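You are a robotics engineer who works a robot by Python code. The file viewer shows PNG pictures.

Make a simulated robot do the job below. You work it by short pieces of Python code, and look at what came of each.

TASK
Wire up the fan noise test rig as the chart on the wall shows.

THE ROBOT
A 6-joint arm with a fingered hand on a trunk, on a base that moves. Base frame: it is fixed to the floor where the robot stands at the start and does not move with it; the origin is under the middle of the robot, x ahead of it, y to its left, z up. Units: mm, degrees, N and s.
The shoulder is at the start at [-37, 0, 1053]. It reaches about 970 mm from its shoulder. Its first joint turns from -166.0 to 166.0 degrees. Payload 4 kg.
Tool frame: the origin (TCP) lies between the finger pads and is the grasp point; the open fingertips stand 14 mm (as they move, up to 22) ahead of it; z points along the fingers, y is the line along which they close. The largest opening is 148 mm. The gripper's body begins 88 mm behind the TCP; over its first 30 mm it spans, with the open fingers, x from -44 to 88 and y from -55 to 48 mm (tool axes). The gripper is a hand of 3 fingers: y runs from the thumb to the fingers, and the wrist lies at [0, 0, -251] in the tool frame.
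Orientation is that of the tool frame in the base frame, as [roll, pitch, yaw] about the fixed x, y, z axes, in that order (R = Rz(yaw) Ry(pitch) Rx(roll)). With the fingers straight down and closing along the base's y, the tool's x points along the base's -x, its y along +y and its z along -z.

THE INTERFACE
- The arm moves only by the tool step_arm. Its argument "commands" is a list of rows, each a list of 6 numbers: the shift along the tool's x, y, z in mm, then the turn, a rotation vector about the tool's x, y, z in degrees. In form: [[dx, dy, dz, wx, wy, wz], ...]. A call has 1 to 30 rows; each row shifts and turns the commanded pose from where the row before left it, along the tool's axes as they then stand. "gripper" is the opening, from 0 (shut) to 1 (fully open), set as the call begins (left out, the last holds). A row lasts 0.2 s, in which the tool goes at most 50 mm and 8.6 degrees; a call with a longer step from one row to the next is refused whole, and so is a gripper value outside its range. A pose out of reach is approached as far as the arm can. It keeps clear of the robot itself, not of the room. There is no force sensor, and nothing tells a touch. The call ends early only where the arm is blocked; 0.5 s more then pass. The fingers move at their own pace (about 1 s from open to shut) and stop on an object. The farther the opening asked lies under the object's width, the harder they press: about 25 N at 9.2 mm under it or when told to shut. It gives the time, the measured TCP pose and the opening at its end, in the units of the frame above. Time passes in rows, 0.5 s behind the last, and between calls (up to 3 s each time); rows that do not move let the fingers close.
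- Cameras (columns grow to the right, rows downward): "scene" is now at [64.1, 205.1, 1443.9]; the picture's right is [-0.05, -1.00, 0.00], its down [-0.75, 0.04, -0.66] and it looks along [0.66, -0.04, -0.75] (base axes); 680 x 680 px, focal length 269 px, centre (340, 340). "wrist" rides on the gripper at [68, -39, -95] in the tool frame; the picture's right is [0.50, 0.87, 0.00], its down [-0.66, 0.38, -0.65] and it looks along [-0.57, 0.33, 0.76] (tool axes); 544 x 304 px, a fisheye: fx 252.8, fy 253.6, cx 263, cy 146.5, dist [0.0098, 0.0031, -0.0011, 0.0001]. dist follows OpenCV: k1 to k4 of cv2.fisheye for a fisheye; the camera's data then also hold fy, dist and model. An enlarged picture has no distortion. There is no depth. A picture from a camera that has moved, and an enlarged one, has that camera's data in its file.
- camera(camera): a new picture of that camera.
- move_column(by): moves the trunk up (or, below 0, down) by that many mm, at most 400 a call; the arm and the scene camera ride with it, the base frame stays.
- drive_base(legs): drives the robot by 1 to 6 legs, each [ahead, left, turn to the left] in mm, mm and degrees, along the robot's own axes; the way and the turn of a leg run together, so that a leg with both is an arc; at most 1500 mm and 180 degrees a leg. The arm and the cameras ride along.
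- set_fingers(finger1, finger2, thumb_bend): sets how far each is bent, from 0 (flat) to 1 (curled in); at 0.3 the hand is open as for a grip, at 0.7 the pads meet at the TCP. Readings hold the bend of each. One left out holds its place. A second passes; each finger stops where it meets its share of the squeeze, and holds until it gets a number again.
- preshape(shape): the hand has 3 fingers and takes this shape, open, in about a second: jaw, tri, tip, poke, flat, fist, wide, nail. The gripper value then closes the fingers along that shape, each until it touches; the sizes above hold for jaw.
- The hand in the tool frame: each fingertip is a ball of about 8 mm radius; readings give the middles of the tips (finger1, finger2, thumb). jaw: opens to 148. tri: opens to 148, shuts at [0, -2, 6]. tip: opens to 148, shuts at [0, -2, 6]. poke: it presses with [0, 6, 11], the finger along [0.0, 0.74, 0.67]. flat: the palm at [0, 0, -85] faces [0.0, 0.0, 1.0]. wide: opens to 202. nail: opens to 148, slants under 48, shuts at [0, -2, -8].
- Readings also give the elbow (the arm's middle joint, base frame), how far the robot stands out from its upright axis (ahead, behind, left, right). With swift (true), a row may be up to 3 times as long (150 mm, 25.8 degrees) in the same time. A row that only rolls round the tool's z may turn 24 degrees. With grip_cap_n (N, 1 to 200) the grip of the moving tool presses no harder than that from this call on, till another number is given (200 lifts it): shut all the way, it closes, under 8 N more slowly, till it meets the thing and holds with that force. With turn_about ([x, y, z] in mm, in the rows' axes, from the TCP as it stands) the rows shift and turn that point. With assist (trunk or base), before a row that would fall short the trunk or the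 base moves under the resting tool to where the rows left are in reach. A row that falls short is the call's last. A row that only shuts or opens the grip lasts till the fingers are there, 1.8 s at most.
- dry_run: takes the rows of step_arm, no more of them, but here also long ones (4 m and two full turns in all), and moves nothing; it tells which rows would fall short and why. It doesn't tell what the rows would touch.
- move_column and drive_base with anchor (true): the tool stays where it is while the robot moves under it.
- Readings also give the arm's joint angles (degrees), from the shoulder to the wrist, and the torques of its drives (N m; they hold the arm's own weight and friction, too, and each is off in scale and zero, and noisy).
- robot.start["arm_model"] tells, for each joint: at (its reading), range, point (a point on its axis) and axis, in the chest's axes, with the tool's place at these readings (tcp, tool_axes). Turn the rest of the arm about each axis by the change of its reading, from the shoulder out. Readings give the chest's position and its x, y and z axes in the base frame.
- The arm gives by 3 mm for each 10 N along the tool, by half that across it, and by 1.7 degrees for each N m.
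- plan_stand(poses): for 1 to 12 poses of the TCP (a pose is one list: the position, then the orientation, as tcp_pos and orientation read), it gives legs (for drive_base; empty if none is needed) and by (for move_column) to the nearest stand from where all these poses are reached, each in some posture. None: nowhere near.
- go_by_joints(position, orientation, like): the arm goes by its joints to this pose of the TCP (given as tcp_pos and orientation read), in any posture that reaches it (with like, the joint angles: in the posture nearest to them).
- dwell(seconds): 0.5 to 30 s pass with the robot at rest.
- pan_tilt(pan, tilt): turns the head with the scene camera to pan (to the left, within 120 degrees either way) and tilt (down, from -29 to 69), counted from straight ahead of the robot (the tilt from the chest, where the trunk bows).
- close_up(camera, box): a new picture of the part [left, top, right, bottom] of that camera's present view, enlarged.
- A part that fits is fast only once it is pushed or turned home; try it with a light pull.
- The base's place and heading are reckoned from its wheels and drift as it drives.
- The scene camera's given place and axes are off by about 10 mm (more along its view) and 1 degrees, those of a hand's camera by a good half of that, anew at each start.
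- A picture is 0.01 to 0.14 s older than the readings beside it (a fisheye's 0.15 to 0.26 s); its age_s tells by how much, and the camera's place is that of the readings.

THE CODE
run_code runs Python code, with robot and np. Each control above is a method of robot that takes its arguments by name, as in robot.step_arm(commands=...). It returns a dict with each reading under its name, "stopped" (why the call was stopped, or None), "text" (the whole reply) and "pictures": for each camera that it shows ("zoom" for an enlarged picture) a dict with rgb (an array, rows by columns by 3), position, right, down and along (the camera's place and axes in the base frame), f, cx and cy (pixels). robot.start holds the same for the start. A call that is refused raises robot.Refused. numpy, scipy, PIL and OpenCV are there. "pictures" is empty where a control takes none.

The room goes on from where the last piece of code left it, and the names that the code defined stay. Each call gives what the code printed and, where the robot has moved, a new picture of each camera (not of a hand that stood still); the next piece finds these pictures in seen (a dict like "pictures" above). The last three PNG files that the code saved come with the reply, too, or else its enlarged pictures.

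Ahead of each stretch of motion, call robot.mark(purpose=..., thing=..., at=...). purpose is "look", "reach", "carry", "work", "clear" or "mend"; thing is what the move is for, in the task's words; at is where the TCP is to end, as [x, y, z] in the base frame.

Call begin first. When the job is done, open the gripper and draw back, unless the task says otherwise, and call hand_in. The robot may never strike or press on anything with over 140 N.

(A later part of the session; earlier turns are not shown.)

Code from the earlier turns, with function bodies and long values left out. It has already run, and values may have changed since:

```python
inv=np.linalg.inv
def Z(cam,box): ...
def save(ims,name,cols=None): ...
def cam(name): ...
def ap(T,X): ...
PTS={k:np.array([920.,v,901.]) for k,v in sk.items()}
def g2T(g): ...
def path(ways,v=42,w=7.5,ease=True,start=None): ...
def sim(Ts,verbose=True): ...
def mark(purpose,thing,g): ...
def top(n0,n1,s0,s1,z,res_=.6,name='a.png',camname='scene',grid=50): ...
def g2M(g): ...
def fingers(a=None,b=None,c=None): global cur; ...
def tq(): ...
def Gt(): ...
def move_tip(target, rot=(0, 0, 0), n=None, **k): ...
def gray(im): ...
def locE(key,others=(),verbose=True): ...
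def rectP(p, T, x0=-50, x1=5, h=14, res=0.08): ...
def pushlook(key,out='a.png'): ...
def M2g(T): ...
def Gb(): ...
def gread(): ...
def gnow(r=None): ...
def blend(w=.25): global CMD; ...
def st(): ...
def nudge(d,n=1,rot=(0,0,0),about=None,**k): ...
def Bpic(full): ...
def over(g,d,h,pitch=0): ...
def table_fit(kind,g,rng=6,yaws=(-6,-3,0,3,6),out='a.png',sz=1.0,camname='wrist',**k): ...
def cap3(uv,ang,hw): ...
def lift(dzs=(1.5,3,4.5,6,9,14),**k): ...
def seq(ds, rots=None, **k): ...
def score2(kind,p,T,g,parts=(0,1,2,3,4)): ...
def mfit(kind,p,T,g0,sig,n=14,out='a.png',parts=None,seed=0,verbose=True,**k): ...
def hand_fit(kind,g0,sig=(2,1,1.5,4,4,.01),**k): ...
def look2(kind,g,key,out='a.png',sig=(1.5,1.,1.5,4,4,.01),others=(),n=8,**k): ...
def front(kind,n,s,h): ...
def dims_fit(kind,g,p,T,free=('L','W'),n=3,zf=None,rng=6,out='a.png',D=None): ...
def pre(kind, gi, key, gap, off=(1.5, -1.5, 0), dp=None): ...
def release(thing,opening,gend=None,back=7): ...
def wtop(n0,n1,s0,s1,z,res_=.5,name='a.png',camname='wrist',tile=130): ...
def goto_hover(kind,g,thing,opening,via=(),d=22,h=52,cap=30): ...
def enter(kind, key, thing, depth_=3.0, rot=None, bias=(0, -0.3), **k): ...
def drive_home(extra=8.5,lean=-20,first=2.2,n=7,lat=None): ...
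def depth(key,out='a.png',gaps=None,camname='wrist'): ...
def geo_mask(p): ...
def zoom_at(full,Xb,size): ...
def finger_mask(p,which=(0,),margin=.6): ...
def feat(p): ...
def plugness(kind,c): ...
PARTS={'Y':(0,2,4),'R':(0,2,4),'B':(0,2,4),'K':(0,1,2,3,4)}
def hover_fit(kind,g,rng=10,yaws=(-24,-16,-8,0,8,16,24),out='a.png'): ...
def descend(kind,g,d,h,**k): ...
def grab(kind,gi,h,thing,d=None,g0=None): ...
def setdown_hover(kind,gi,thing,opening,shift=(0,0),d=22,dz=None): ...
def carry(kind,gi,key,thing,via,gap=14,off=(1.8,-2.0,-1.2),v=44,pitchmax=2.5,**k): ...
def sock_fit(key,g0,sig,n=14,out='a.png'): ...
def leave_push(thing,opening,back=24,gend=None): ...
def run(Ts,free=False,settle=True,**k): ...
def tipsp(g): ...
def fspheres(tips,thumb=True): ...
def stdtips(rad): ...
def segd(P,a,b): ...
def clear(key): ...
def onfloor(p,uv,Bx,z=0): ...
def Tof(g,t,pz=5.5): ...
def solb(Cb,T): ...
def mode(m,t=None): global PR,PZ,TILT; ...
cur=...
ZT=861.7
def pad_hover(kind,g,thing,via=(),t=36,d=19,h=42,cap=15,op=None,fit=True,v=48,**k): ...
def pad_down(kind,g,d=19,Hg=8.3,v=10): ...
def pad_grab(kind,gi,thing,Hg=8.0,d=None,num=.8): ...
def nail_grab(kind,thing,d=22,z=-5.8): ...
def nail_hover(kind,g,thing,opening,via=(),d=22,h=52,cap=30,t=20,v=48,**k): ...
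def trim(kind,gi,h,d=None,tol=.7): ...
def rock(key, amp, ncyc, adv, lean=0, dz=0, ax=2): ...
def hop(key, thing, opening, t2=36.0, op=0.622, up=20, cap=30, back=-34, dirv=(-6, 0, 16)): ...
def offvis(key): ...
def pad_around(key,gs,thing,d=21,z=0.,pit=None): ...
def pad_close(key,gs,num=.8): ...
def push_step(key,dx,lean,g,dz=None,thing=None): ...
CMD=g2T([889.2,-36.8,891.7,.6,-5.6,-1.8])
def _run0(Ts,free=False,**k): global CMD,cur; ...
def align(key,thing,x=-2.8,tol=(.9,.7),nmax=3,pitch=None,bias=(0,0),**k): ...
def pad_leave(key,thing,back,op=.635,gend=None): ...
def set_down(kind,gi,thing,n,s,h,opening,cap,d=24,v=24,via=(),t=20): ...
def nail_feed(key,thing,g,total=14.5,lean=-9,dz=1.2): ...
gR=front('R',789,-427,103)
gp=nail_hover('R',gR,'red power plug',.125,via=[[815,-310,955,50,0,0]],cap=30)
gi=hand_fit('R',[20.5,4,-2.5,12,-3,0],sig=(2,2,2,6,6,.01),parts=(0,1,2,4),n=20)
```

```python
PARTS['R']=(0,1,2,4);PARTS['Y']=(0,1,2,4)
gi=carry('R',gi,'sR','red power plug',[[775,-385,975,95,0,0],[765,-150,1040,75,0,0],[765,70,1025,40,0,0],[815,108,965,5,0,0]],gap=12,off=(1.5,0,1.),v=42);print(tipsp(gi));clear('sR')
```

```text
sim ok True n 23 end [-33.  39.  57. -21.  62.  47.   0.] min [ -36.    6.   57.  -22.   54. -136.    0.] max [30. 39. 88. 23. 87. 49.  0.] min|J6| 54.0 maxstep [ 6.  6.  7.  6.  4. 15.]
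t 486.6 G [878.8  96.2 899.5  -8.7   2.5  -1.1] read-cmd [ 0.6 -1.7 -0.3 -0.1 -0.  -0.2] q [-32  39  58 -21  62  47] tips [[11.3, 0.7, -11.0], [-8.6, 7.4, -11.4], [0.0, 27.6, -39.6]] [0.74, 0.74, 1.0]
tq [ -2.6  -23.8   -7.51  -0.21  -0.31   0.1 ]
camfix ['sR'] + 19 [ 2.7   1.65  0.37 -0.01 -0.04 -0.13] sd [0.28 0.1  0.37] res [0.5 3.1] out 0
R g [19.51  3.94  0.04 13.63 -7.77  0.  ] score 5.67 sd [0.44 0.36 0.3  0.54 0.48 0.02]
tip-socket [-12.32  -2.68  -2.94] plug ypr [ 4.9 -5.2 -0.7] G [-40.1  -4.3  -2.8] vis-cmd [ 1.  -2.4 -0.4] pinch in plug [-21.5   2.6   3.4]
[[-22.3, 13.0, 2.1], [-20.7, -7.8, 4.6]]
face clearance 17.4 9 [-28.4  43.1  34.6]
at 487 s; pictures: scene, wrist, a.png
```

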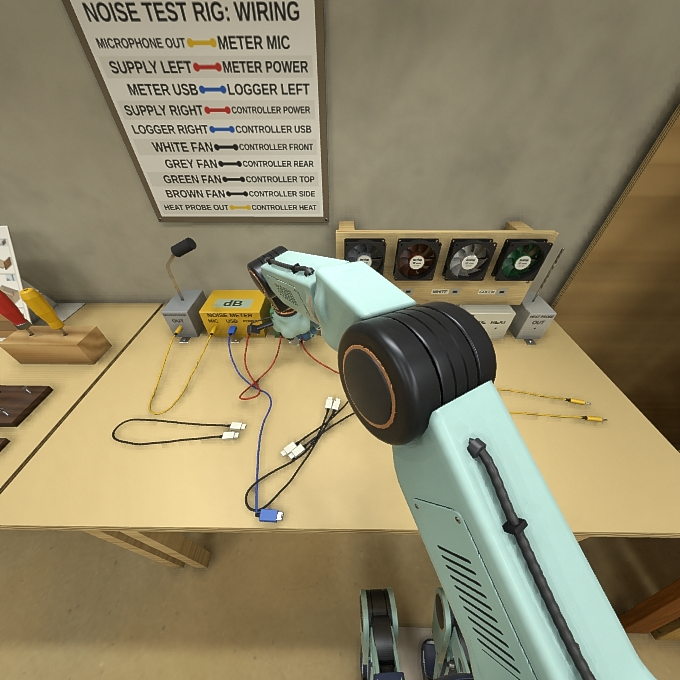

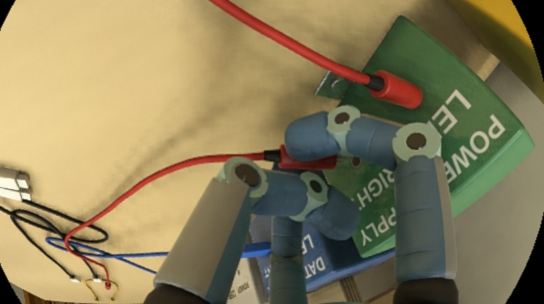

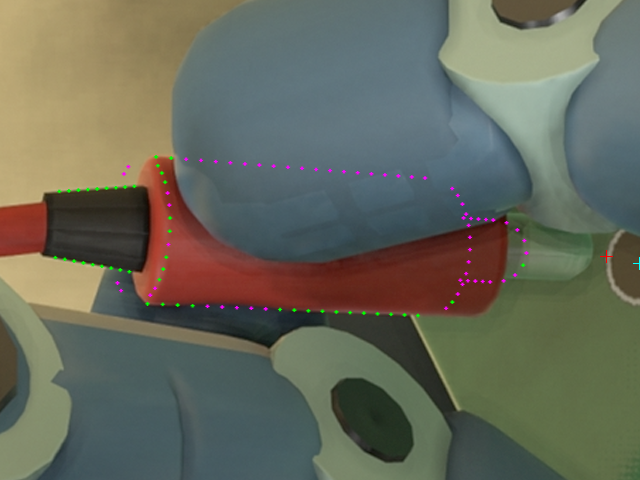

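```python
gi=look2('R',np.array([18,8,3,20,-10,0.]),'sR',sig=(2,2,2,5,5,.01),n=20,parts=PARTS['R']);print(tipsp(gi));clear('sR')
p=Z('wrist',[20,200,170,304]);save([p['rgb']],'b.png')
```

```text
camfix ['sR'] + 19 [ 2.69  1.55  0.29 -0.01 -0.08 -0.14] sd [0.28 0.1  0.37] res [0.5 2.7] out 0
R g [ 16.83   9.37   4.41  22.17 -13.79   0.  ] score 6.18 sd [0.22 0.16 0.14 0.52 0.41 0.02]
tip-socket [-14.26   4.27   2.35] plug ypr [ 13.4 -11.2  -0.3] G [-40.1  -4.3  -2.7] vis-cmd [ 1.  -2.4 -0.3] pinch in plug [-21.   -0.2   1.1]
[[-20.5, 10.1, -0.4], [-21.6, -10.6, 2.6]]
face clearance 17.5 9 [-28.5  43.1  34.7]
at 487 s; pictures: a.png, b.png
```

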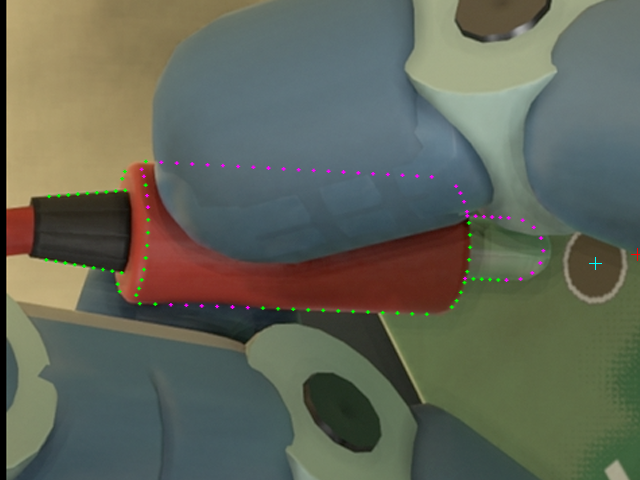

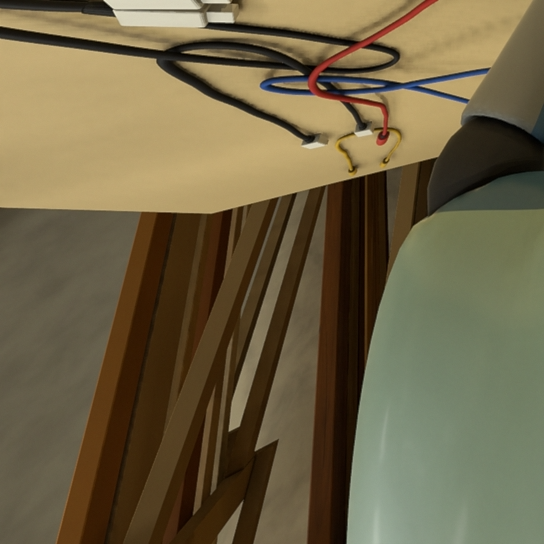

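```python
mark('carry','red power plug',gnow()+[11,-4,-2,0,0,0]);move_tip([-3.2,-.5,-.4],(0,-2,0),n=2)
gi=look2('R',gi,'sR',sig=(1,1,1,3,3,.01),n=10,parts=PARTS['R']);clear('sR');tq()
```

```text
move [11.25 -4.77 -3.65]
t 487.9 G [890.1  91.4 895.8  -8.7   0.5  -0.8] read-cmd [-0.7 -0.1 -0.1  0.2 -0.1 -0.1] q [-32  39  58 -22  59  48] tips [[11.3, 0.7, -11.0], [-9.7, 8.7, -10.9], [0.0, 27.6, -39.6]] [0.74, 0.74, 1.0]
camfix [] + 21 [ 2.19  0.26  0.4   0.04  0.04 -0.08] sd [0.27 0.1  0.35] res [0.4 0.9] out 0
R g [ 16.43   9.83   4.55  24.61 -14.95   0.  ] score 6.45 sd [0.21 0.17 0.14 0.55 0.42 0.02]
tip-socket [-3.97  1.46  0.84] plug ypr [ 16.1 -14.3  -0.8] G [-29.2  -8.   -5.4] vis-cmd [ 0.7 -1.3  0.6] pinch in plug [-20.5  -0.7   1.2]
face clearance 8.0 9 [-19.   39.5  32.3]
tq [ -1.94 -23.99  -7.58  -0.28  -0.31   0.1 ]
at 489 s; pictures: scene, wrist, a.png
```

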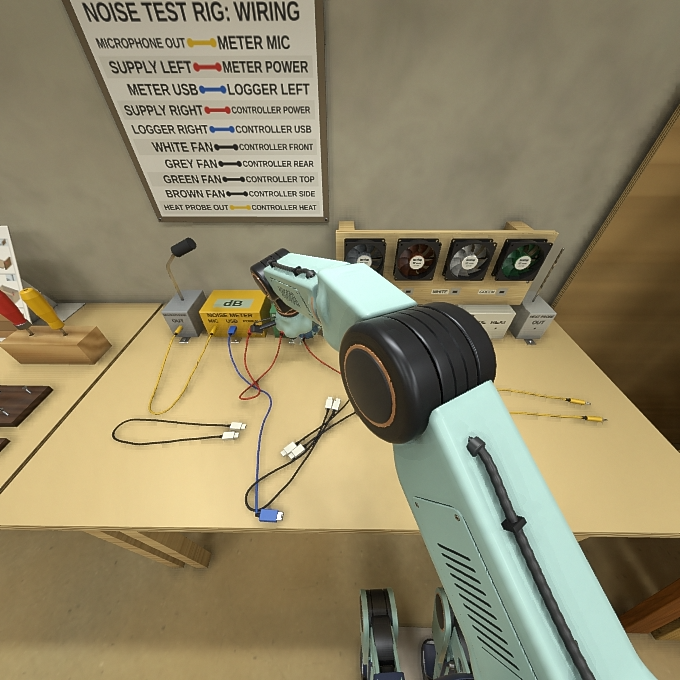

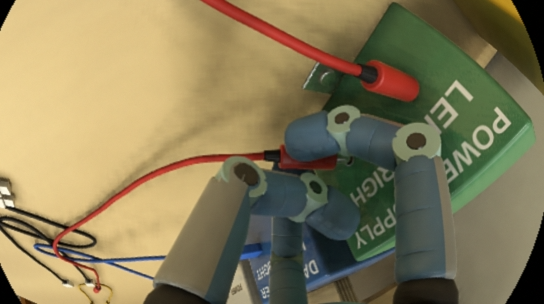

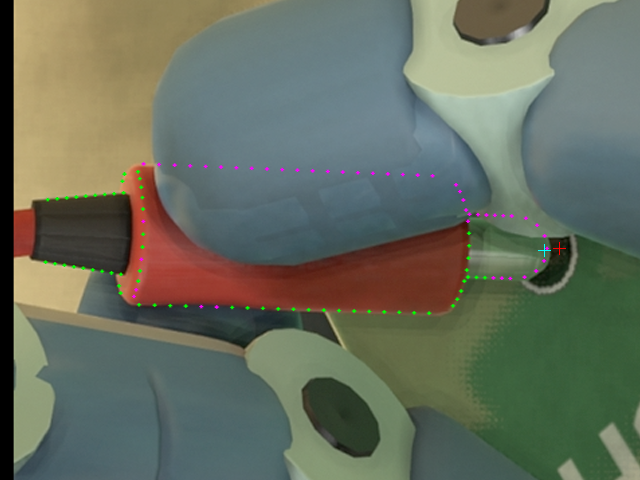

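```python
mark('work','red power plug',[905,98,902,0,-20,0])
seq([[2,-1.8,-1.1],[2.2,0,0],[2.4,.5,.4]]);tq()
gi=look2('R',gi,'sR',sig=(1.5,1.5,1.5,4,4,.01),n=14,parts=PARTS['R']);clear('sR')
```

```text
t 490.3 G [896.7  90.1 895.1  -8.7   0.5  -0.8] read-cmd [-1.4 -1.  -0.2  0.1 -0.1 -0.1] q [-31  40  56 -22  60  47] tips [[10.5, 0.4, -10.6], [-9.1, 8.6, -10.5], [0.0, 27.6, -39.6]] [0.75, 0.74, 1.0]
tq [ -2.6  -25.08  -8.68  -0.36  -1.09   0.06]
camfix [] + 19 [ 2.4  -0.78 -0.96 -0.    0.   -0.06] sd [0.3  0.12 0.33] res [0.4 1.4] out 0
R g [ 14.85   9.68   5.    25.84 -16.15   0.  ] score 6.55 sd [0.26 0.24 0.21 0.93 0.67 0.02]
tip-socket [-0.01  0.05  0.1 ] plug ypr [ 17.3 -15.4  -0.8] G [-23.6  -9.6  -6.8] vis-cmd [-0.3 -1.7  0. ] pinch in plug [-19.4  -0.9   0.4]
face clearance 2.5 9 [-13.5  37.   30.5]
at 491 s; pictures: scene, wrist, a.png
```

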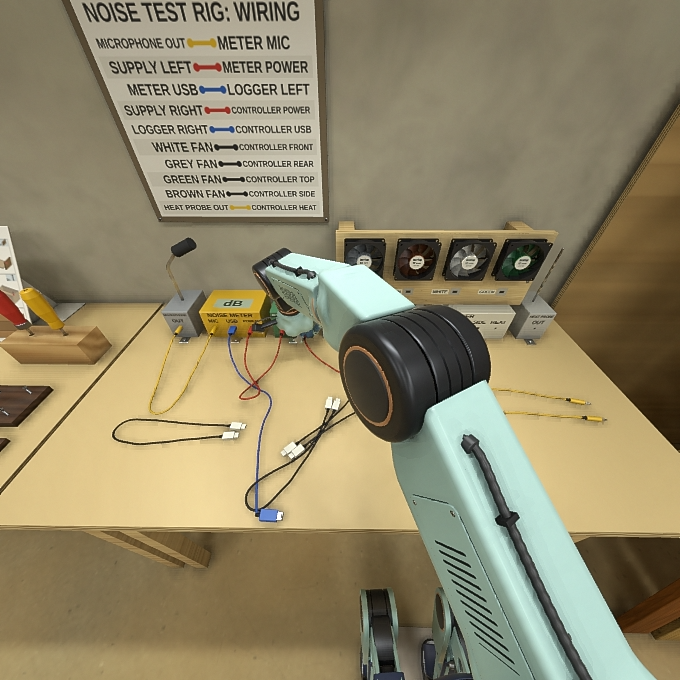

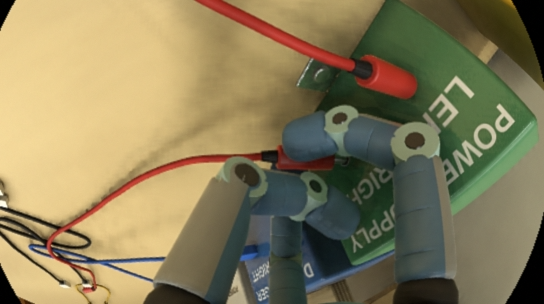

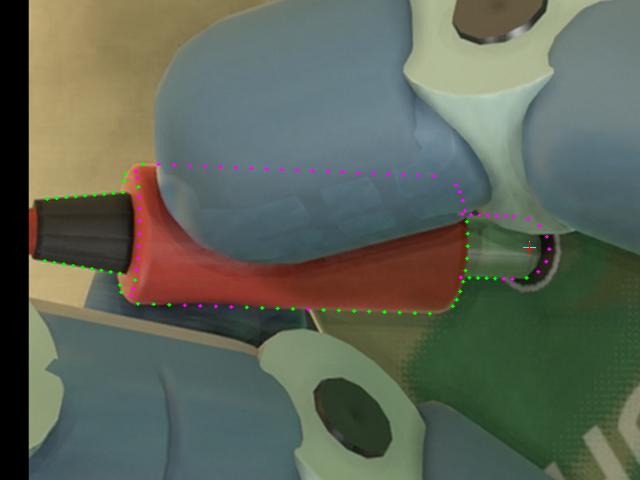

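```python
seq([[-.2,2.1,1.7],[0,2.1,1.7],[.5,2.2,1.8],[1.2,2.2,1.8]],[(0,-1.5,2.1)]*4);tq()
gi=look2('R',np.array([15,2,0,4,3,0.]),'sR',sig=(2,3,2.5,8,6,.01),n=24,parts=PARTS['R']);clear('sR')
```

```text
t 492.9 G [898.2  98.7 902.1  -0.3  -5.5  -0.4] read-cmd [-1.6 -1.4 -1.2 -0.4  0.1 -0. ] q [-32  36  65 -26  49  44] tips [[10.5, 1.0, -12.4], [-11.4, 4.0, -11.3], [0.0, 27.6, -39.6]] [0.75, 0.74, 1.0]
tq [ -3.31 -25.52 -10.32  -0.49  -1.67   0.01]
camfix [] + 20 [ 3.33 -1.22  0.65  0.15  0.01 -0.14] sd [0.38 0.19 0.37] res [0.4 1.4] out 0
R g [15.65  1.74 -0.96  3.92  1.41  0.  ] score 6.73 sd [0.37 0.25 0.21 0.31 0.3  0.02]
tip-socket [ 1.35 -0.07 -0.  ] plug ypr [ 3.1 -4.1 -0.7] G [-22.3  -2.   -1.1] vis-cmd [-0.5 -2.7 -1.4] pinch in plug [-19.7  -0.8   1. ]
face clearance 6.2 34 [-17.2  -1.9  34.6]
at 493 s; pictures: scene, wrist, a.png
```

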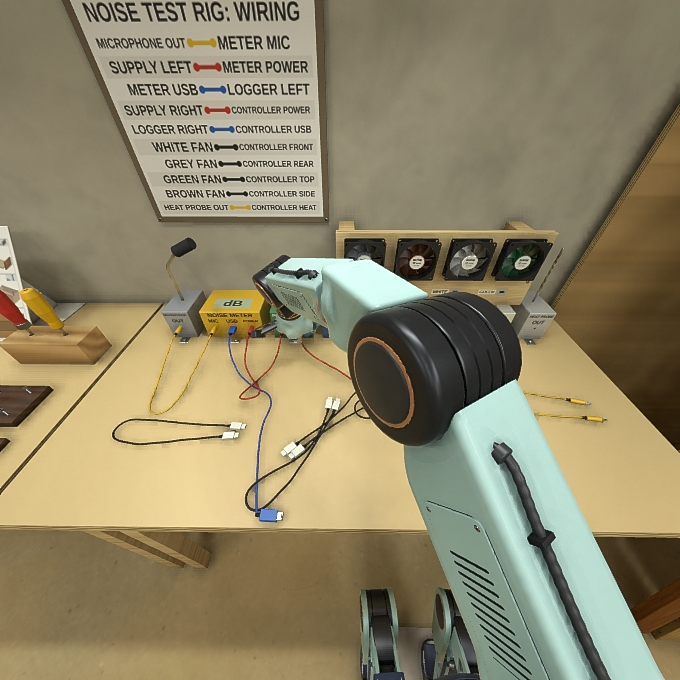

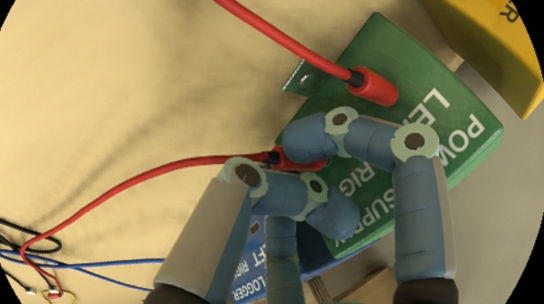

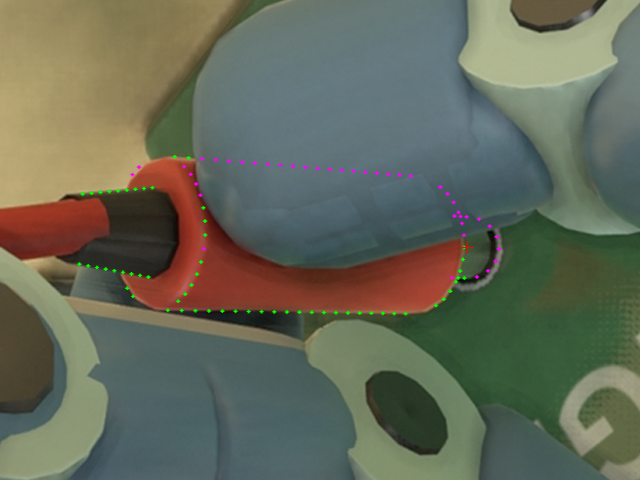

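```python
drive_home(extra=7,lean=-14,first=1.2,n=6)
```

```text
gap 6.7 lat [0.  1.6 2. ]
t 494.9 G [911.3 100.3 905.5  -0.4 -19.5  -0.3] read-cmd [-5.2 -1.5 -2.3 -0.1  0.3 -0.2] q [-34  33  77 -49  35  66] tips [[9.9, -1.1, -12.7], [-12.3, -0.1, -12.0], [0.0, 27.6, -39.6]] [0.76, 0.75, 1.0]
tq [ -1.07 -26.58 -13.51  -1.83  -2.07   0.02]
sR gap -0.62 on axis -0.63 g [ 0.6 -0.1  0.2 -0.7 -0.6  0. ] score 5.8 G [-11.4   0.4   1.9] tips [[-18.5, 10.4, -0.6], [-17.6, -11.8, -0.3]] nlab 11
at 495 s; pictures: scene, wrist, a.png
```

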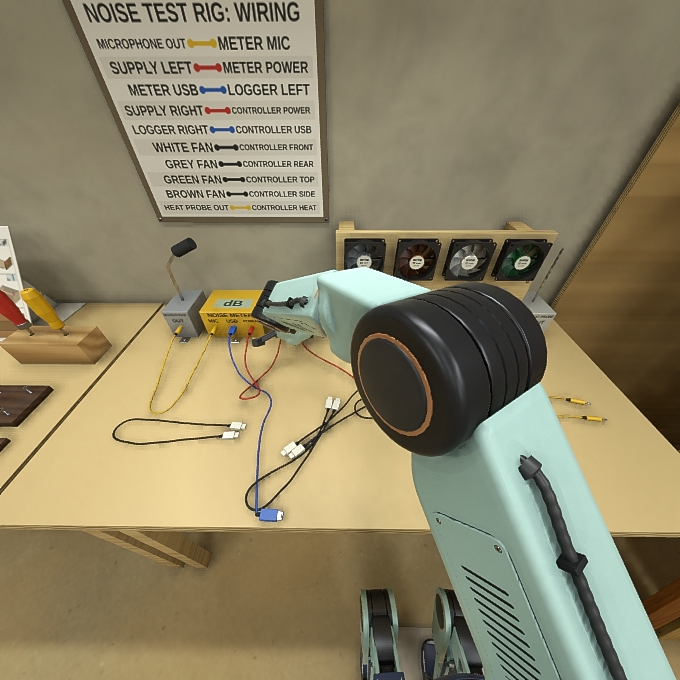

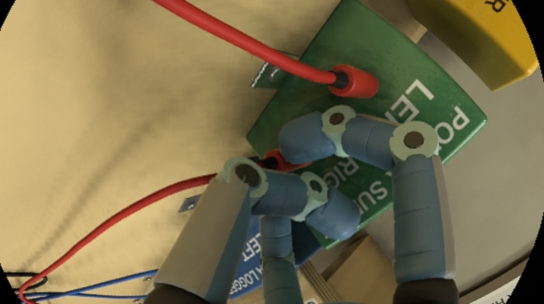

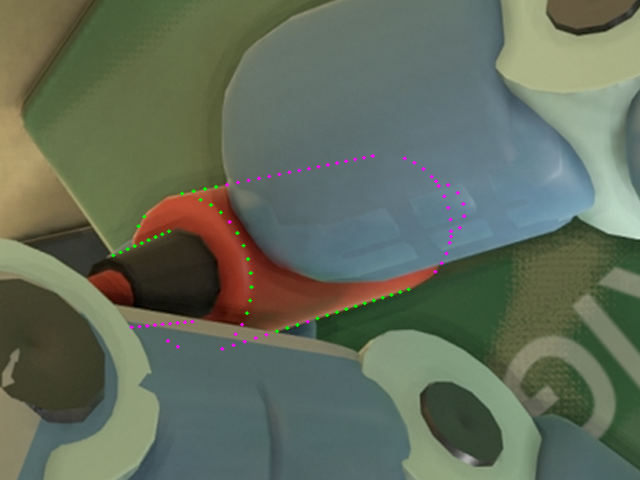

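```python
def release(thing,opening,gend=None,back=8):
    g=gnow();gend=np.r_[g[:3]+[-52,0,48],0,0,0] if gend is None else np.array(gend,float)
    mark('clear',thing,gend)
    nudge([-back,0,0],settle=False);g=gnow()
    run([CMD,g2T(g+[-.5,0,.3,0,0,0]),g2T(g+[-7,0,18,0,2,0])]+path([gend],start=g+[-7,0,18,0,2,0],v=26,w=8,ease=False)[1:],gripper=opening,free=True)
release('red power plug',.14,gend=[850,70,960,-10,-3,0]);depth('sR',out='b.png')
wtop(600,900,-520,-120,ZT+5,.5,'a.png')
```

```text
t 495.4 G [903.3 100.3 905.5  -0.4 -19.5  -0.3] read-cmd [ 0.3 -1.3 -2.1 -0.2  0.1 -0. ] q [-34  32  78 -50  35  68] tips [[10.6, 0.8, -11.9], [-11.8, 2.5, -11.0], [0.0, 27.6, -39.6]] [0.75, 0.74, 1.0]
t 498.1 G [849.5  70.1 959.8 -10.   -3.    0. ] read-cmd [-1.5  0.4 -0.5  0.  -0.2 -0. ] q [-34  27  72 -26  56  54] tips [[15.6, 7.9, -8.3], [-15.6, 8.9, -8.3], [-0.3, -18.0, -8.6]] [0.7, 0.7, 0.58]
sR gap 1.85 on axis 2.07 g [-1.9 -0.  -0.2  2.8 -6.2  0. ] score 8.3 G [-69.6 -27.1  56.9] tips [[-64.5, -12.1, 56.0], [-69.1, -43.0, 56.5]] nlab 43
px->n=900-0.5*y, s=-120-0.5*x
at 498 s; pictures: scene, wrist, b.png, a.png
```

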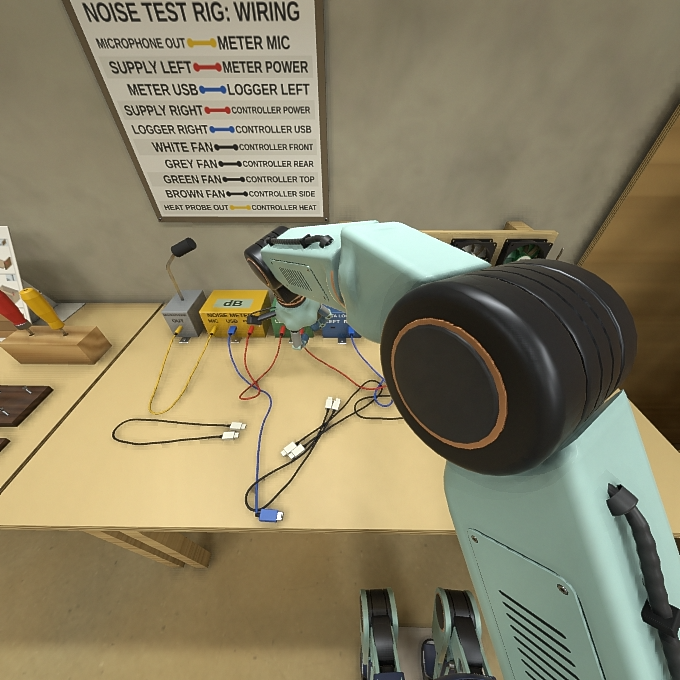

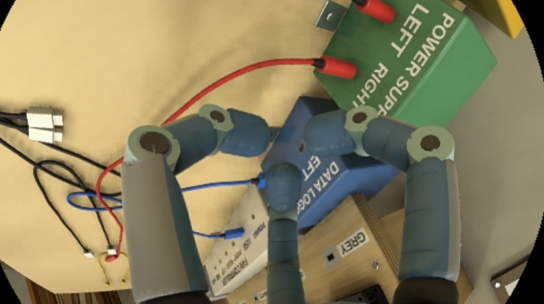

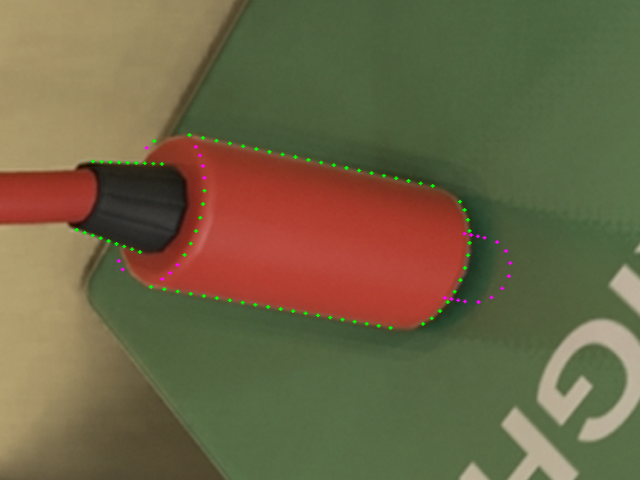

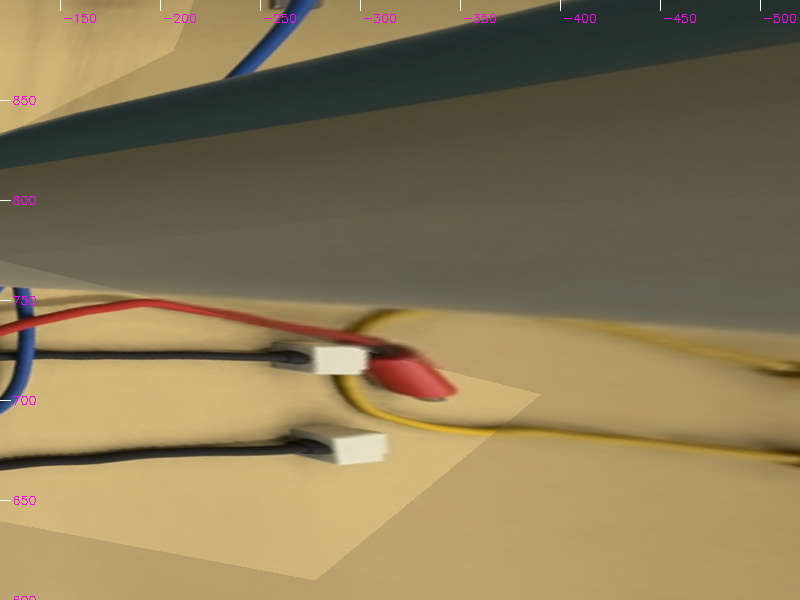

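```python
gs=np.array([-1.9,0,-.2,2.8,-6.2,0])
fingers(.637,1.0,.637)
mode('pad');offv=np.array([1.,-1.5,0])
c=ap(g2M(gs),[-21,0,0]);Gm=g2M([0,0,0,1,-2,0]);Gm[:3,3]=c-Gm[:3,:3]@[1.,0,.6];g=M2g(Gm);g[:3]+=PTS['sR']-offv
Ts=path([g+[-12,0,32,0,0,0],g+[-2,0,13,0,0,0],g],v=14,w=6);ok,Q=sim(Ts)
if ok:
    mark('mend','red power plug',g);run(Ts,grip_cap_n=30);gs=sock_fit('sR',gs,(1.5,1,1.5,3,4,.01),n=8)
```

```text
t 499.4 G [849.5  70.1 959.8 -10.   -3.    0. ] read-cmd [-0.9  0.7 -0.5  0.  -0.2 -0. ] q [-34  27  72 -26  57  53] tips [[15.4, 9.2, 4.3], [-15.9, 9.3, 3.6], [-0.1, 26.4, -38.1]] [0.65, 0.65, 1.0]
tips in G [[7.9, 15.4, -12.3], [7.8, -15.9, -11.7], [9.6, -0.1, 33.4]]
sim ok True n 8 end [-34.  29.  81. -48.  34.  65.   0.] min [-36.  25.  72. -48.  34.  53.   0.] max [-34.  29.  82. -26.  57.  65.   0.] min|J6| 34.0 maxstep [1. 1. 3. 6. 5. 3.]
t 501.6 G [895.3  98.5 898.8   1.   -2.   -0. ] read-cmd [-1.3 -0.5 -0.8  0.1  0.3  0. ] q [-34  29  81 -48  34  65] tips [[17.5, 10.0, 6.0], [-18.3, 10.5, 5.7], [-0.1, 28.3, -38.2]] [0.63, 0.63, 0.99]
camfix [] + 27 [ 2.64  0.42  1.32 -0.05 -0.02  0.04] sd [0.18 0.16 0.28] res [0.4 1.3] out 0
R g [-1.69 -0.12 -0.33  2.17 -4.45  0.  ] score 7.48 sd [0.38 0.19 0.12 0.27 0.21 0.02]
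pin end [7.8 0.2 0.4] tips [[-19.0, 16.7, 0.4], [-18.1, -19.1, 1.0]] in plug [[-16.5, 17.5, 2.0], [-17.0, -18.3, 2.7]]
at 502 s; pictures: scene, wrist, a.png
```

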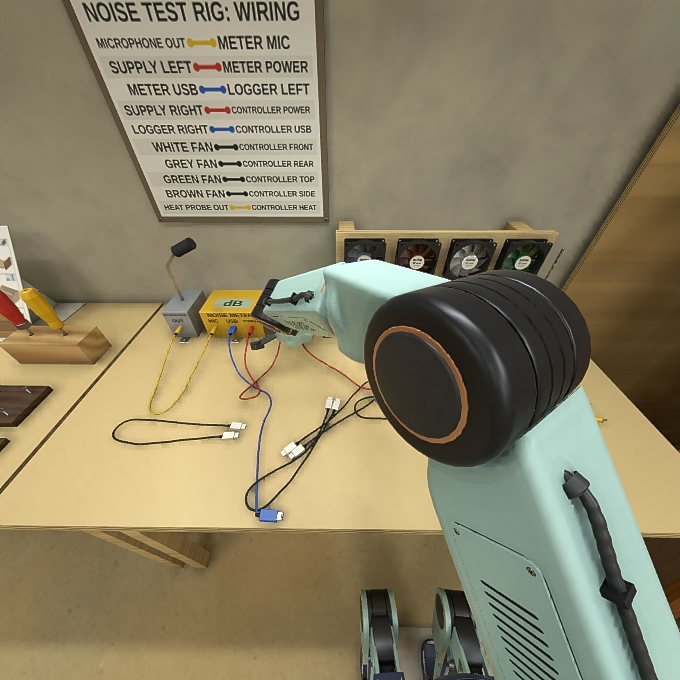

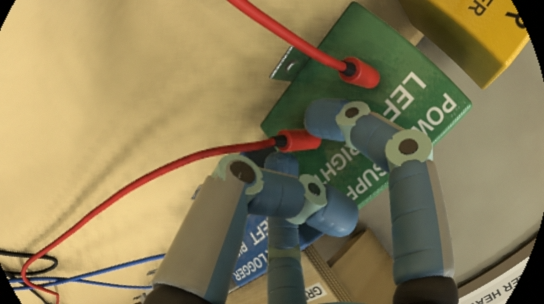

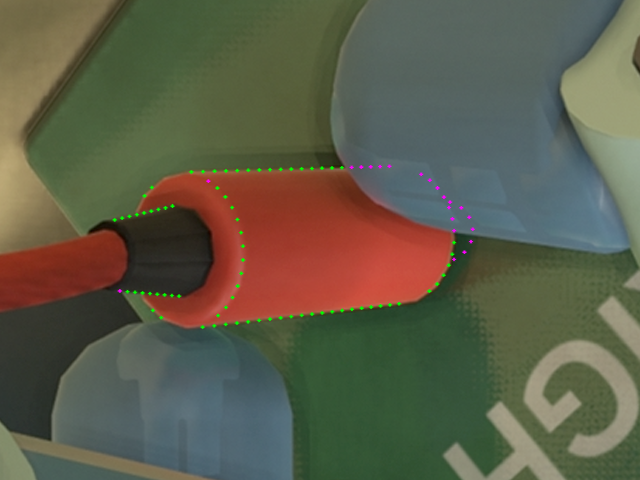

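```python
nudge([0,.5,-1.],settle=False);fingers(.82,None,.82);tq()
mark('work','red power plug',gnow()+[17,0,3,0,0,0])
seq([[3.5,.3,1],[3.5,.3,.8],[3,0,.5],[3,0,.4],[2.5,0,.3],[2,0,.2]]);tq();depth('sR')
```

```text
t 502.1 G [895.3  99.  897.8   1.   -2.   -0. ] read-cmd [ 0.4 -0.8 -0.3  0.1  0.3 -0.1] q [-34  30  81 -48  34  65] tips [[17.5, 10.0, 6.0], [-18.3, 10.5, 5.7], [-0.1, 28.3, -38.2]] [0.63, 0.63, 1.0]
t 503.3 G [895.3  99.  897.8   1.   -2.   -0. ] read-cmd [ 3.3 -0.5  1.3  0.1  0.1  0.1] q [-34  30  81 -48  34  65] tips [[9.9, 3.7, 3.0], [-12.0, 5.4, 4.4], [-0.8, 27.1, -41.1]] [0.7, 0.68, 1.0]
tips in G [[-3.3, 9.9, 0.7], [-1.1, -12.0, 0.5], [-10.3, -0.8, 50.1]]
tq [ -4.01 -19.37  -5.36   0.43   0.2    0.07]
t 505.0 G [912.8  99.6 901.    1.   -2.   -0. ] read-cmd [-2.8 -0.7 -0.4  0.1  0.2  0. ] q [-34  31  77 -45  35  61] tips [[8.3, -2.8, -1.4], [-12.9, -3.3, 0.7], [-0.8, 27.1, -41.1]] [0.73, 0.71, 1.0]
tq [ -0.24 -21.76  -9.77  -1.08  -1.28   0.07]
sR gap -0.01 on axis -0.0 g [ 0.   0.1 -0.2  0.7 -3.4  0. ] score 6.7 G [-8.6  0.8 -0.5] tips [[-20.0, 8.9, -0.5], [-18.7, -12.3, -2.4]] nlab 11
at 505 s; pictures: scene, wrist, a.png
```

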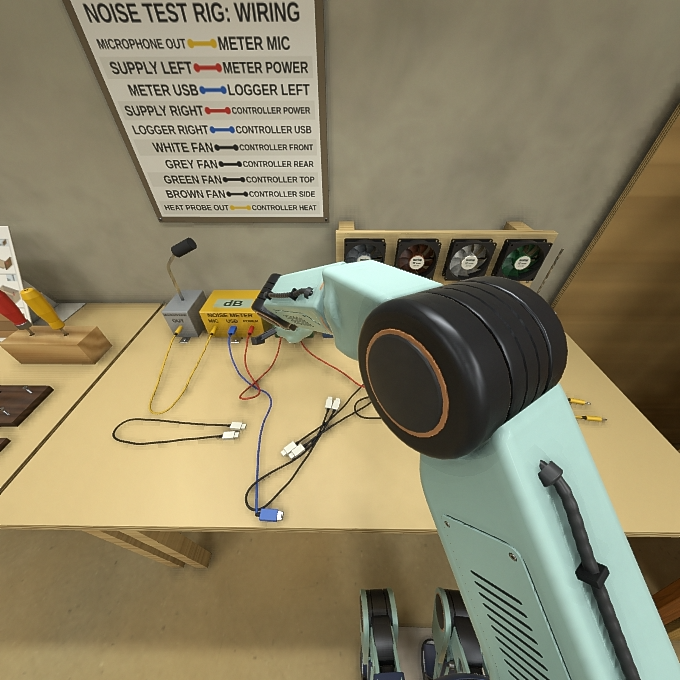

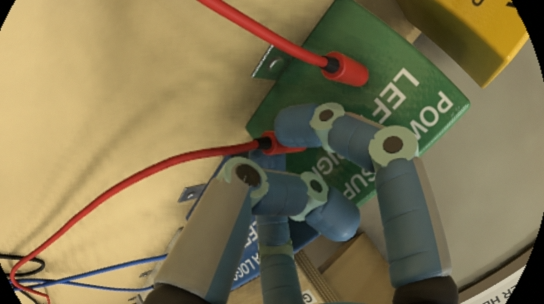

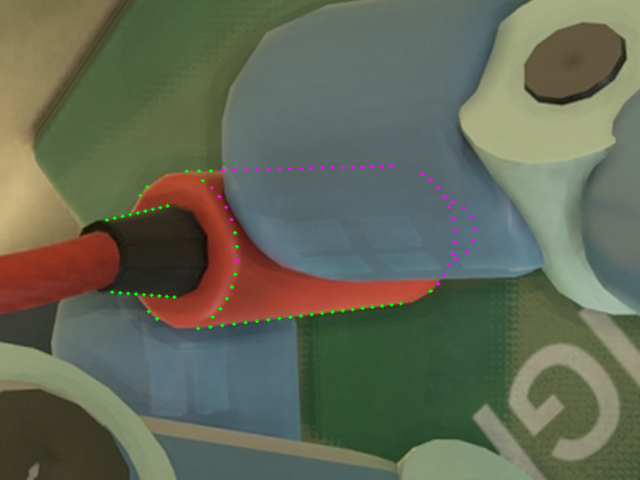

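```python
seq([[1.8,.2,1.],[1.8,0,.6]]);tq();depth('sR',out='b.png')
pad_leave('sR','red power plug',11,op=.635,gend=[852,70,952,-8,6,0]);depth('sR')
```

```text
t 505.9 G [916.4  99.8 902.6   1.   -2.   -0. ] read-cmd [-4.9 -0.3  0.5  0.1  0.3  0. ] q [-33  32  76 -44  36  60] tips [[9.2, -4.7, -2.3], [-12.9, -4.9, 0.7], [-0.8, 27.1, -41.1]] [0.73, 0.71, 1.0]
tq [  0.55 -22.62 -11.44  -1.45  -1.74   0.06]
sR gap -0.49 on axis -0.5 g [ 0.5 -0.   0.   0.3 -0.2  0. ] score 6.6 G [-6.   1.2  1.6] tips [[-19.4, 10.2, 1.2], [-17.4, -11.9, -1.3]] nlab 10
t 506.7 G [905.4  99.8 902.    1.   -2.   -0. ] read-cmd [-0.4 -1.  -0.7  0.2  0.1 -0.1] q [-34  30  79 -46  35  62] tips [[9.8, 0.6, -0.8], [-12.0, -0.1, 2.1], [-0.8, 27.1, -41.1]] [0.72, 0.7, 1.0]
tq [ -2.4  -20.82  -6.57  -0.15  -0.14   0.07]
t 507.9 G [905.4  99.8 902.    1.   -2.   -0. ] read-cmd [-0.8 -0.7 -0.9  0.3  0.2 -0.1] q [-34  30  79 -46  35  62] tips [[19.3, 10.5, 5.8], [-19.5, 10.3, 5.8], [0.2, 29.0, -38.4]] [0.63, 0.63, 1.0]
tips in G [[3.8, 19.3, 2.4], [3.7, -19.5, 2.3], [-7.2, 0.2, 49.0]]
t 509.6 G [851.7  70.1 952.2  -8.    6.   -0. ] read-cmd [-0.9  0.3  0.6  0.   0.2  0. ] q [-35  23  80 -35  49  60] tips [[18.6, 11.3, 5.3], [-19.5, 10.3, 5.8], [0.7, 27.8, -38.2]] [0.63, 0.63, 1.0]
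sR gap -1.04 on axis -0.54 g [ 1.  -0.2 -0.4  1.  -1.7  0. ] score 7.7 G [-66.4 -29.1  50.5] tips [[-59.3, -11.3, 53.3], [-65.2, -49.0, 52.5]] nlab 30
at 510 s; pictures: scene, wrist, b.png, a.png
```

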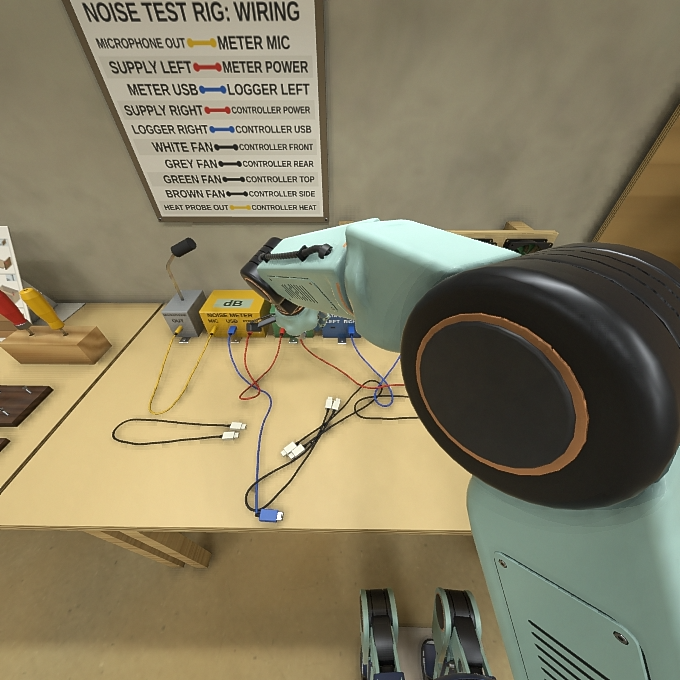

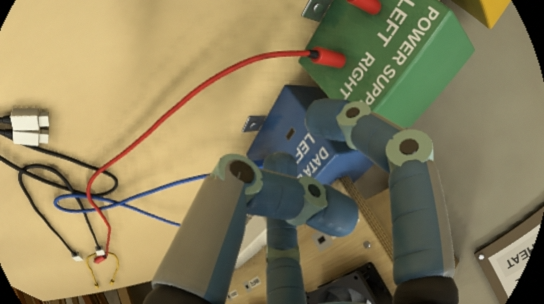

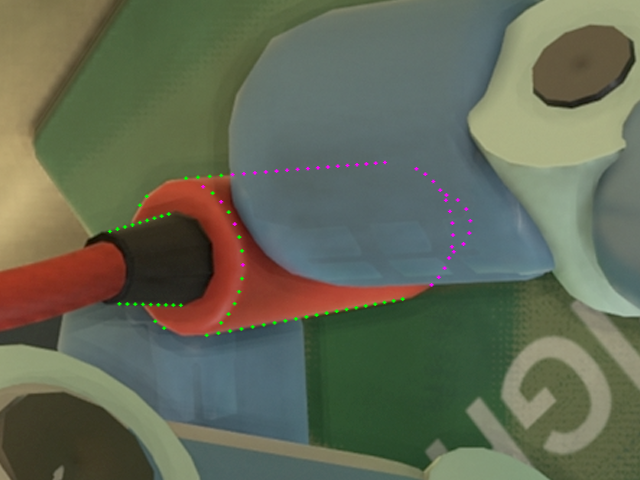

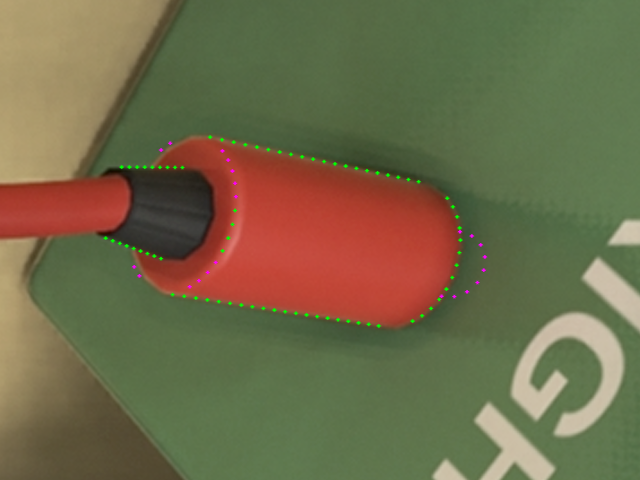

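```python
mode('nail');gw=[725,-305,945,-90,0,0];mark('reach','red power plug',[725,-315,872,-90,0,0])
Ts=path([[790,-60,975,-35,0,0],gw],v=48,w=8);ok,Q=sim(Ts)
if ok:
    run(Ts,gripper=.125,grip_cap_n=30,free=True,settle=False);fingers(None,1.,None)
    wtop(630,810,-400,-200,ZT+5,.25,'a.png');top(460,930,-620,50,ZT+4,.55,'b.png')
```

```text
sim ok True n 12 end [ -0.   9.  99. -23.  62. 101.   0.] min [-36.   7.  80. -35.  49.  60.   0.] max [ -0.  23. 100. -23.  62. 101.   0.] min|J6| 49.0 maxstep [4. 3. 3. 3. 4. 5.]
t 512.4 G [ 725.5 -305.4  944.9  -90.     0.1    0. ] read-cmd [ 1.6 -1.3 -0.3  0.   0.1  0.2] q [  0   9  99 -23  61 100] tips [[15.6, 8.0, -8.5], [-15.3, 8.7, -8.2], [0.6, -18.0, -8.0]] [0.71, 0.71, 0.58]
t 513.7 G [ 725.5 -305.4  944.9  -90.     0.1    0. ] read-cmd [ 1.5 -1.  -0.2  0.3  0.   0.2] q [  0   9  99 -23  61 100] tips [[15.6, 8.0, -8.5], [-15.3, 8.7, -8.2], [-0.5, 26.4, -38.6]] [0.71, 0.71, 1.0]
tips in G [[2.4, 15.6, -0.7], [3.2, -15.3, -0.8], [9.4, -0.5, 33.9]]
px->n=810-0.25*y, s=-200-0.25*x
px->n=930-0.55*y, s=50-0.55*x
at 514 s; pictures: scene, wrist, a.png, b.png
```

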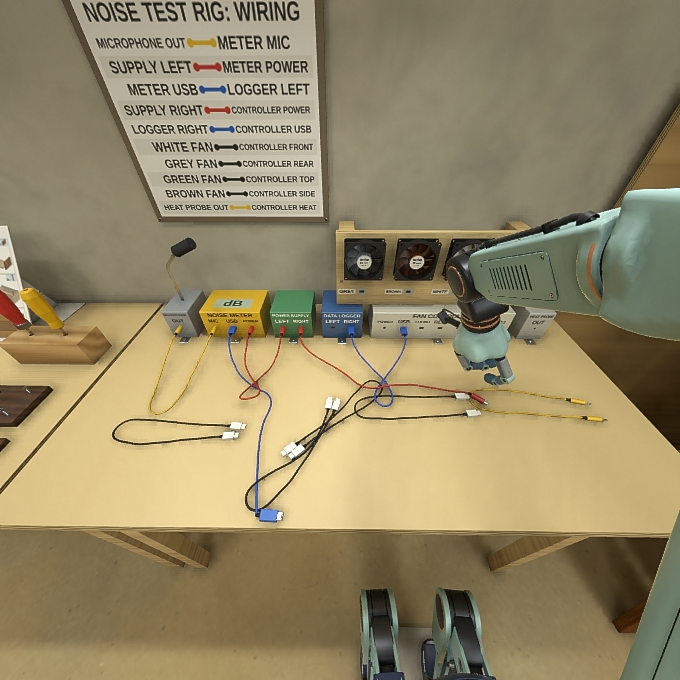

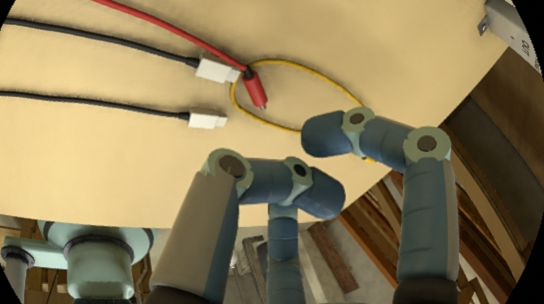

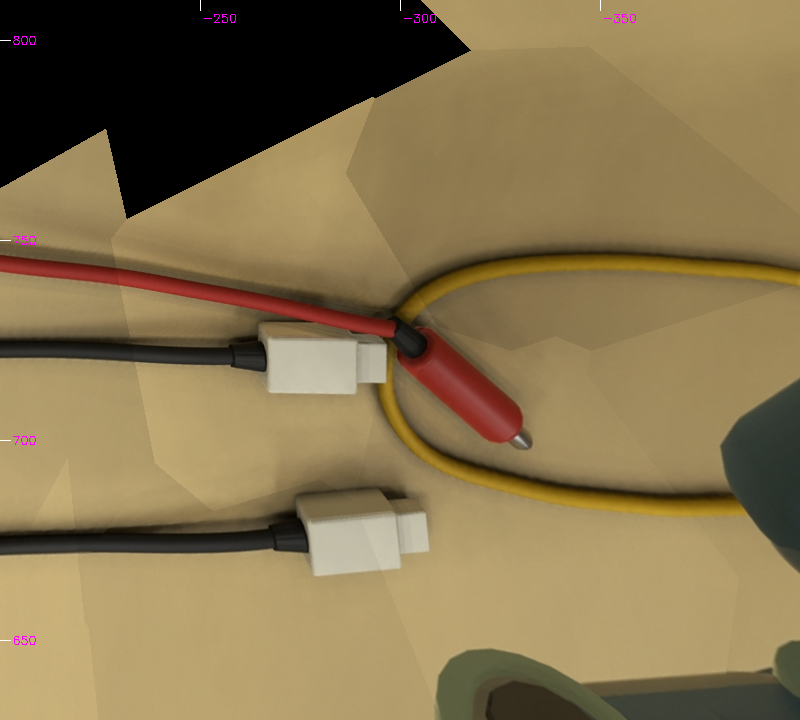

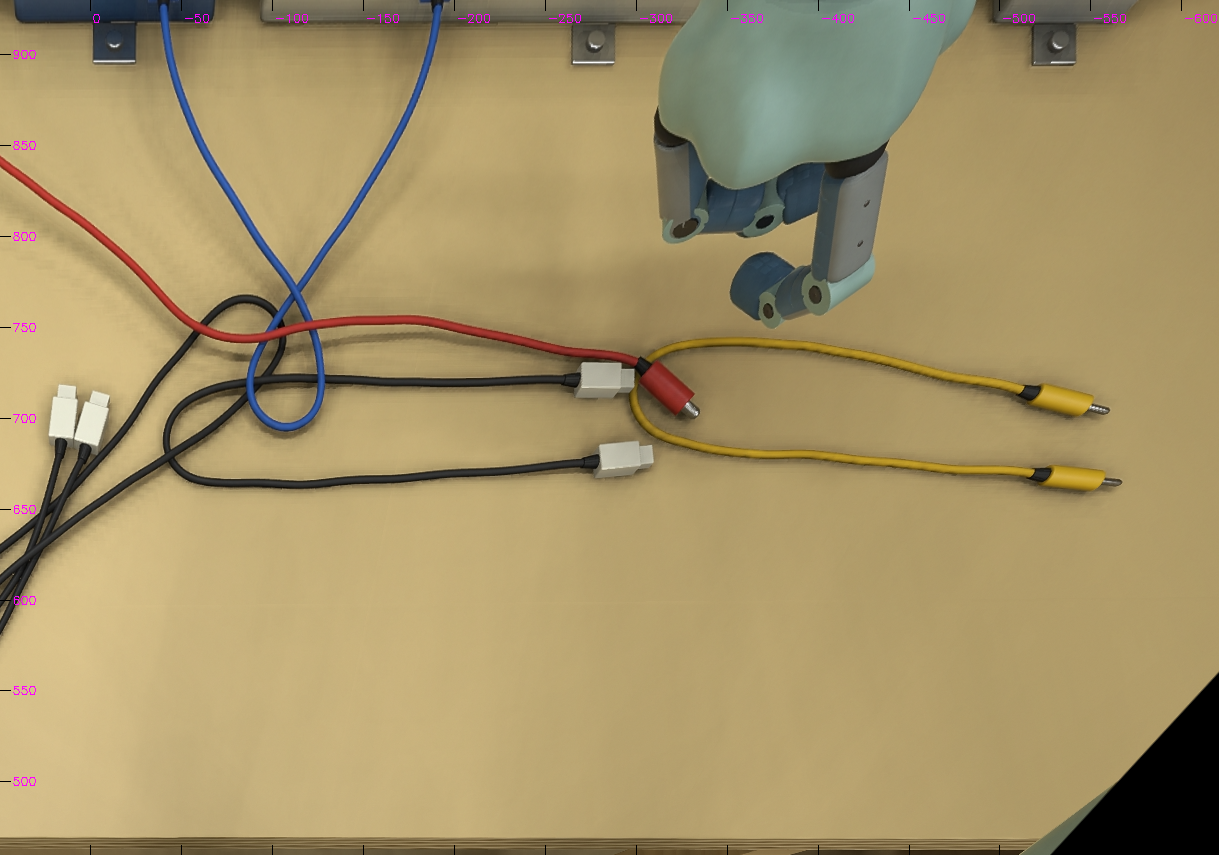

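```python
top(450,960,-650,500,866,res_=.9,name='a.png')
wtop(640,800,-400,-240,868,res_=.25,name='b.png')
save([cam('scene')['rgb'],cam('wrist')['rgb']],'c.png');st()
```

```text
px->n=960-0.9*y, s=500-0.9*x
px->n=800-0.25*y, s=-240-0.25*x
t 513.7 G [ 725.5 -305.4  944.9  -90.     0.1    0. ] read-cmd [ 1.5 -1.  -0.2  0.3  0.   0.2] q [  0   9  99 -23  61 100] tips [[15.6, 8.0, -8.5], [-15.3, 8.7, -8.2], [-0.5, 26.4, -38.6]] [0.71, 0.71, 1.0]
at 514 s; pictures: a.png, b.png, c.png
```

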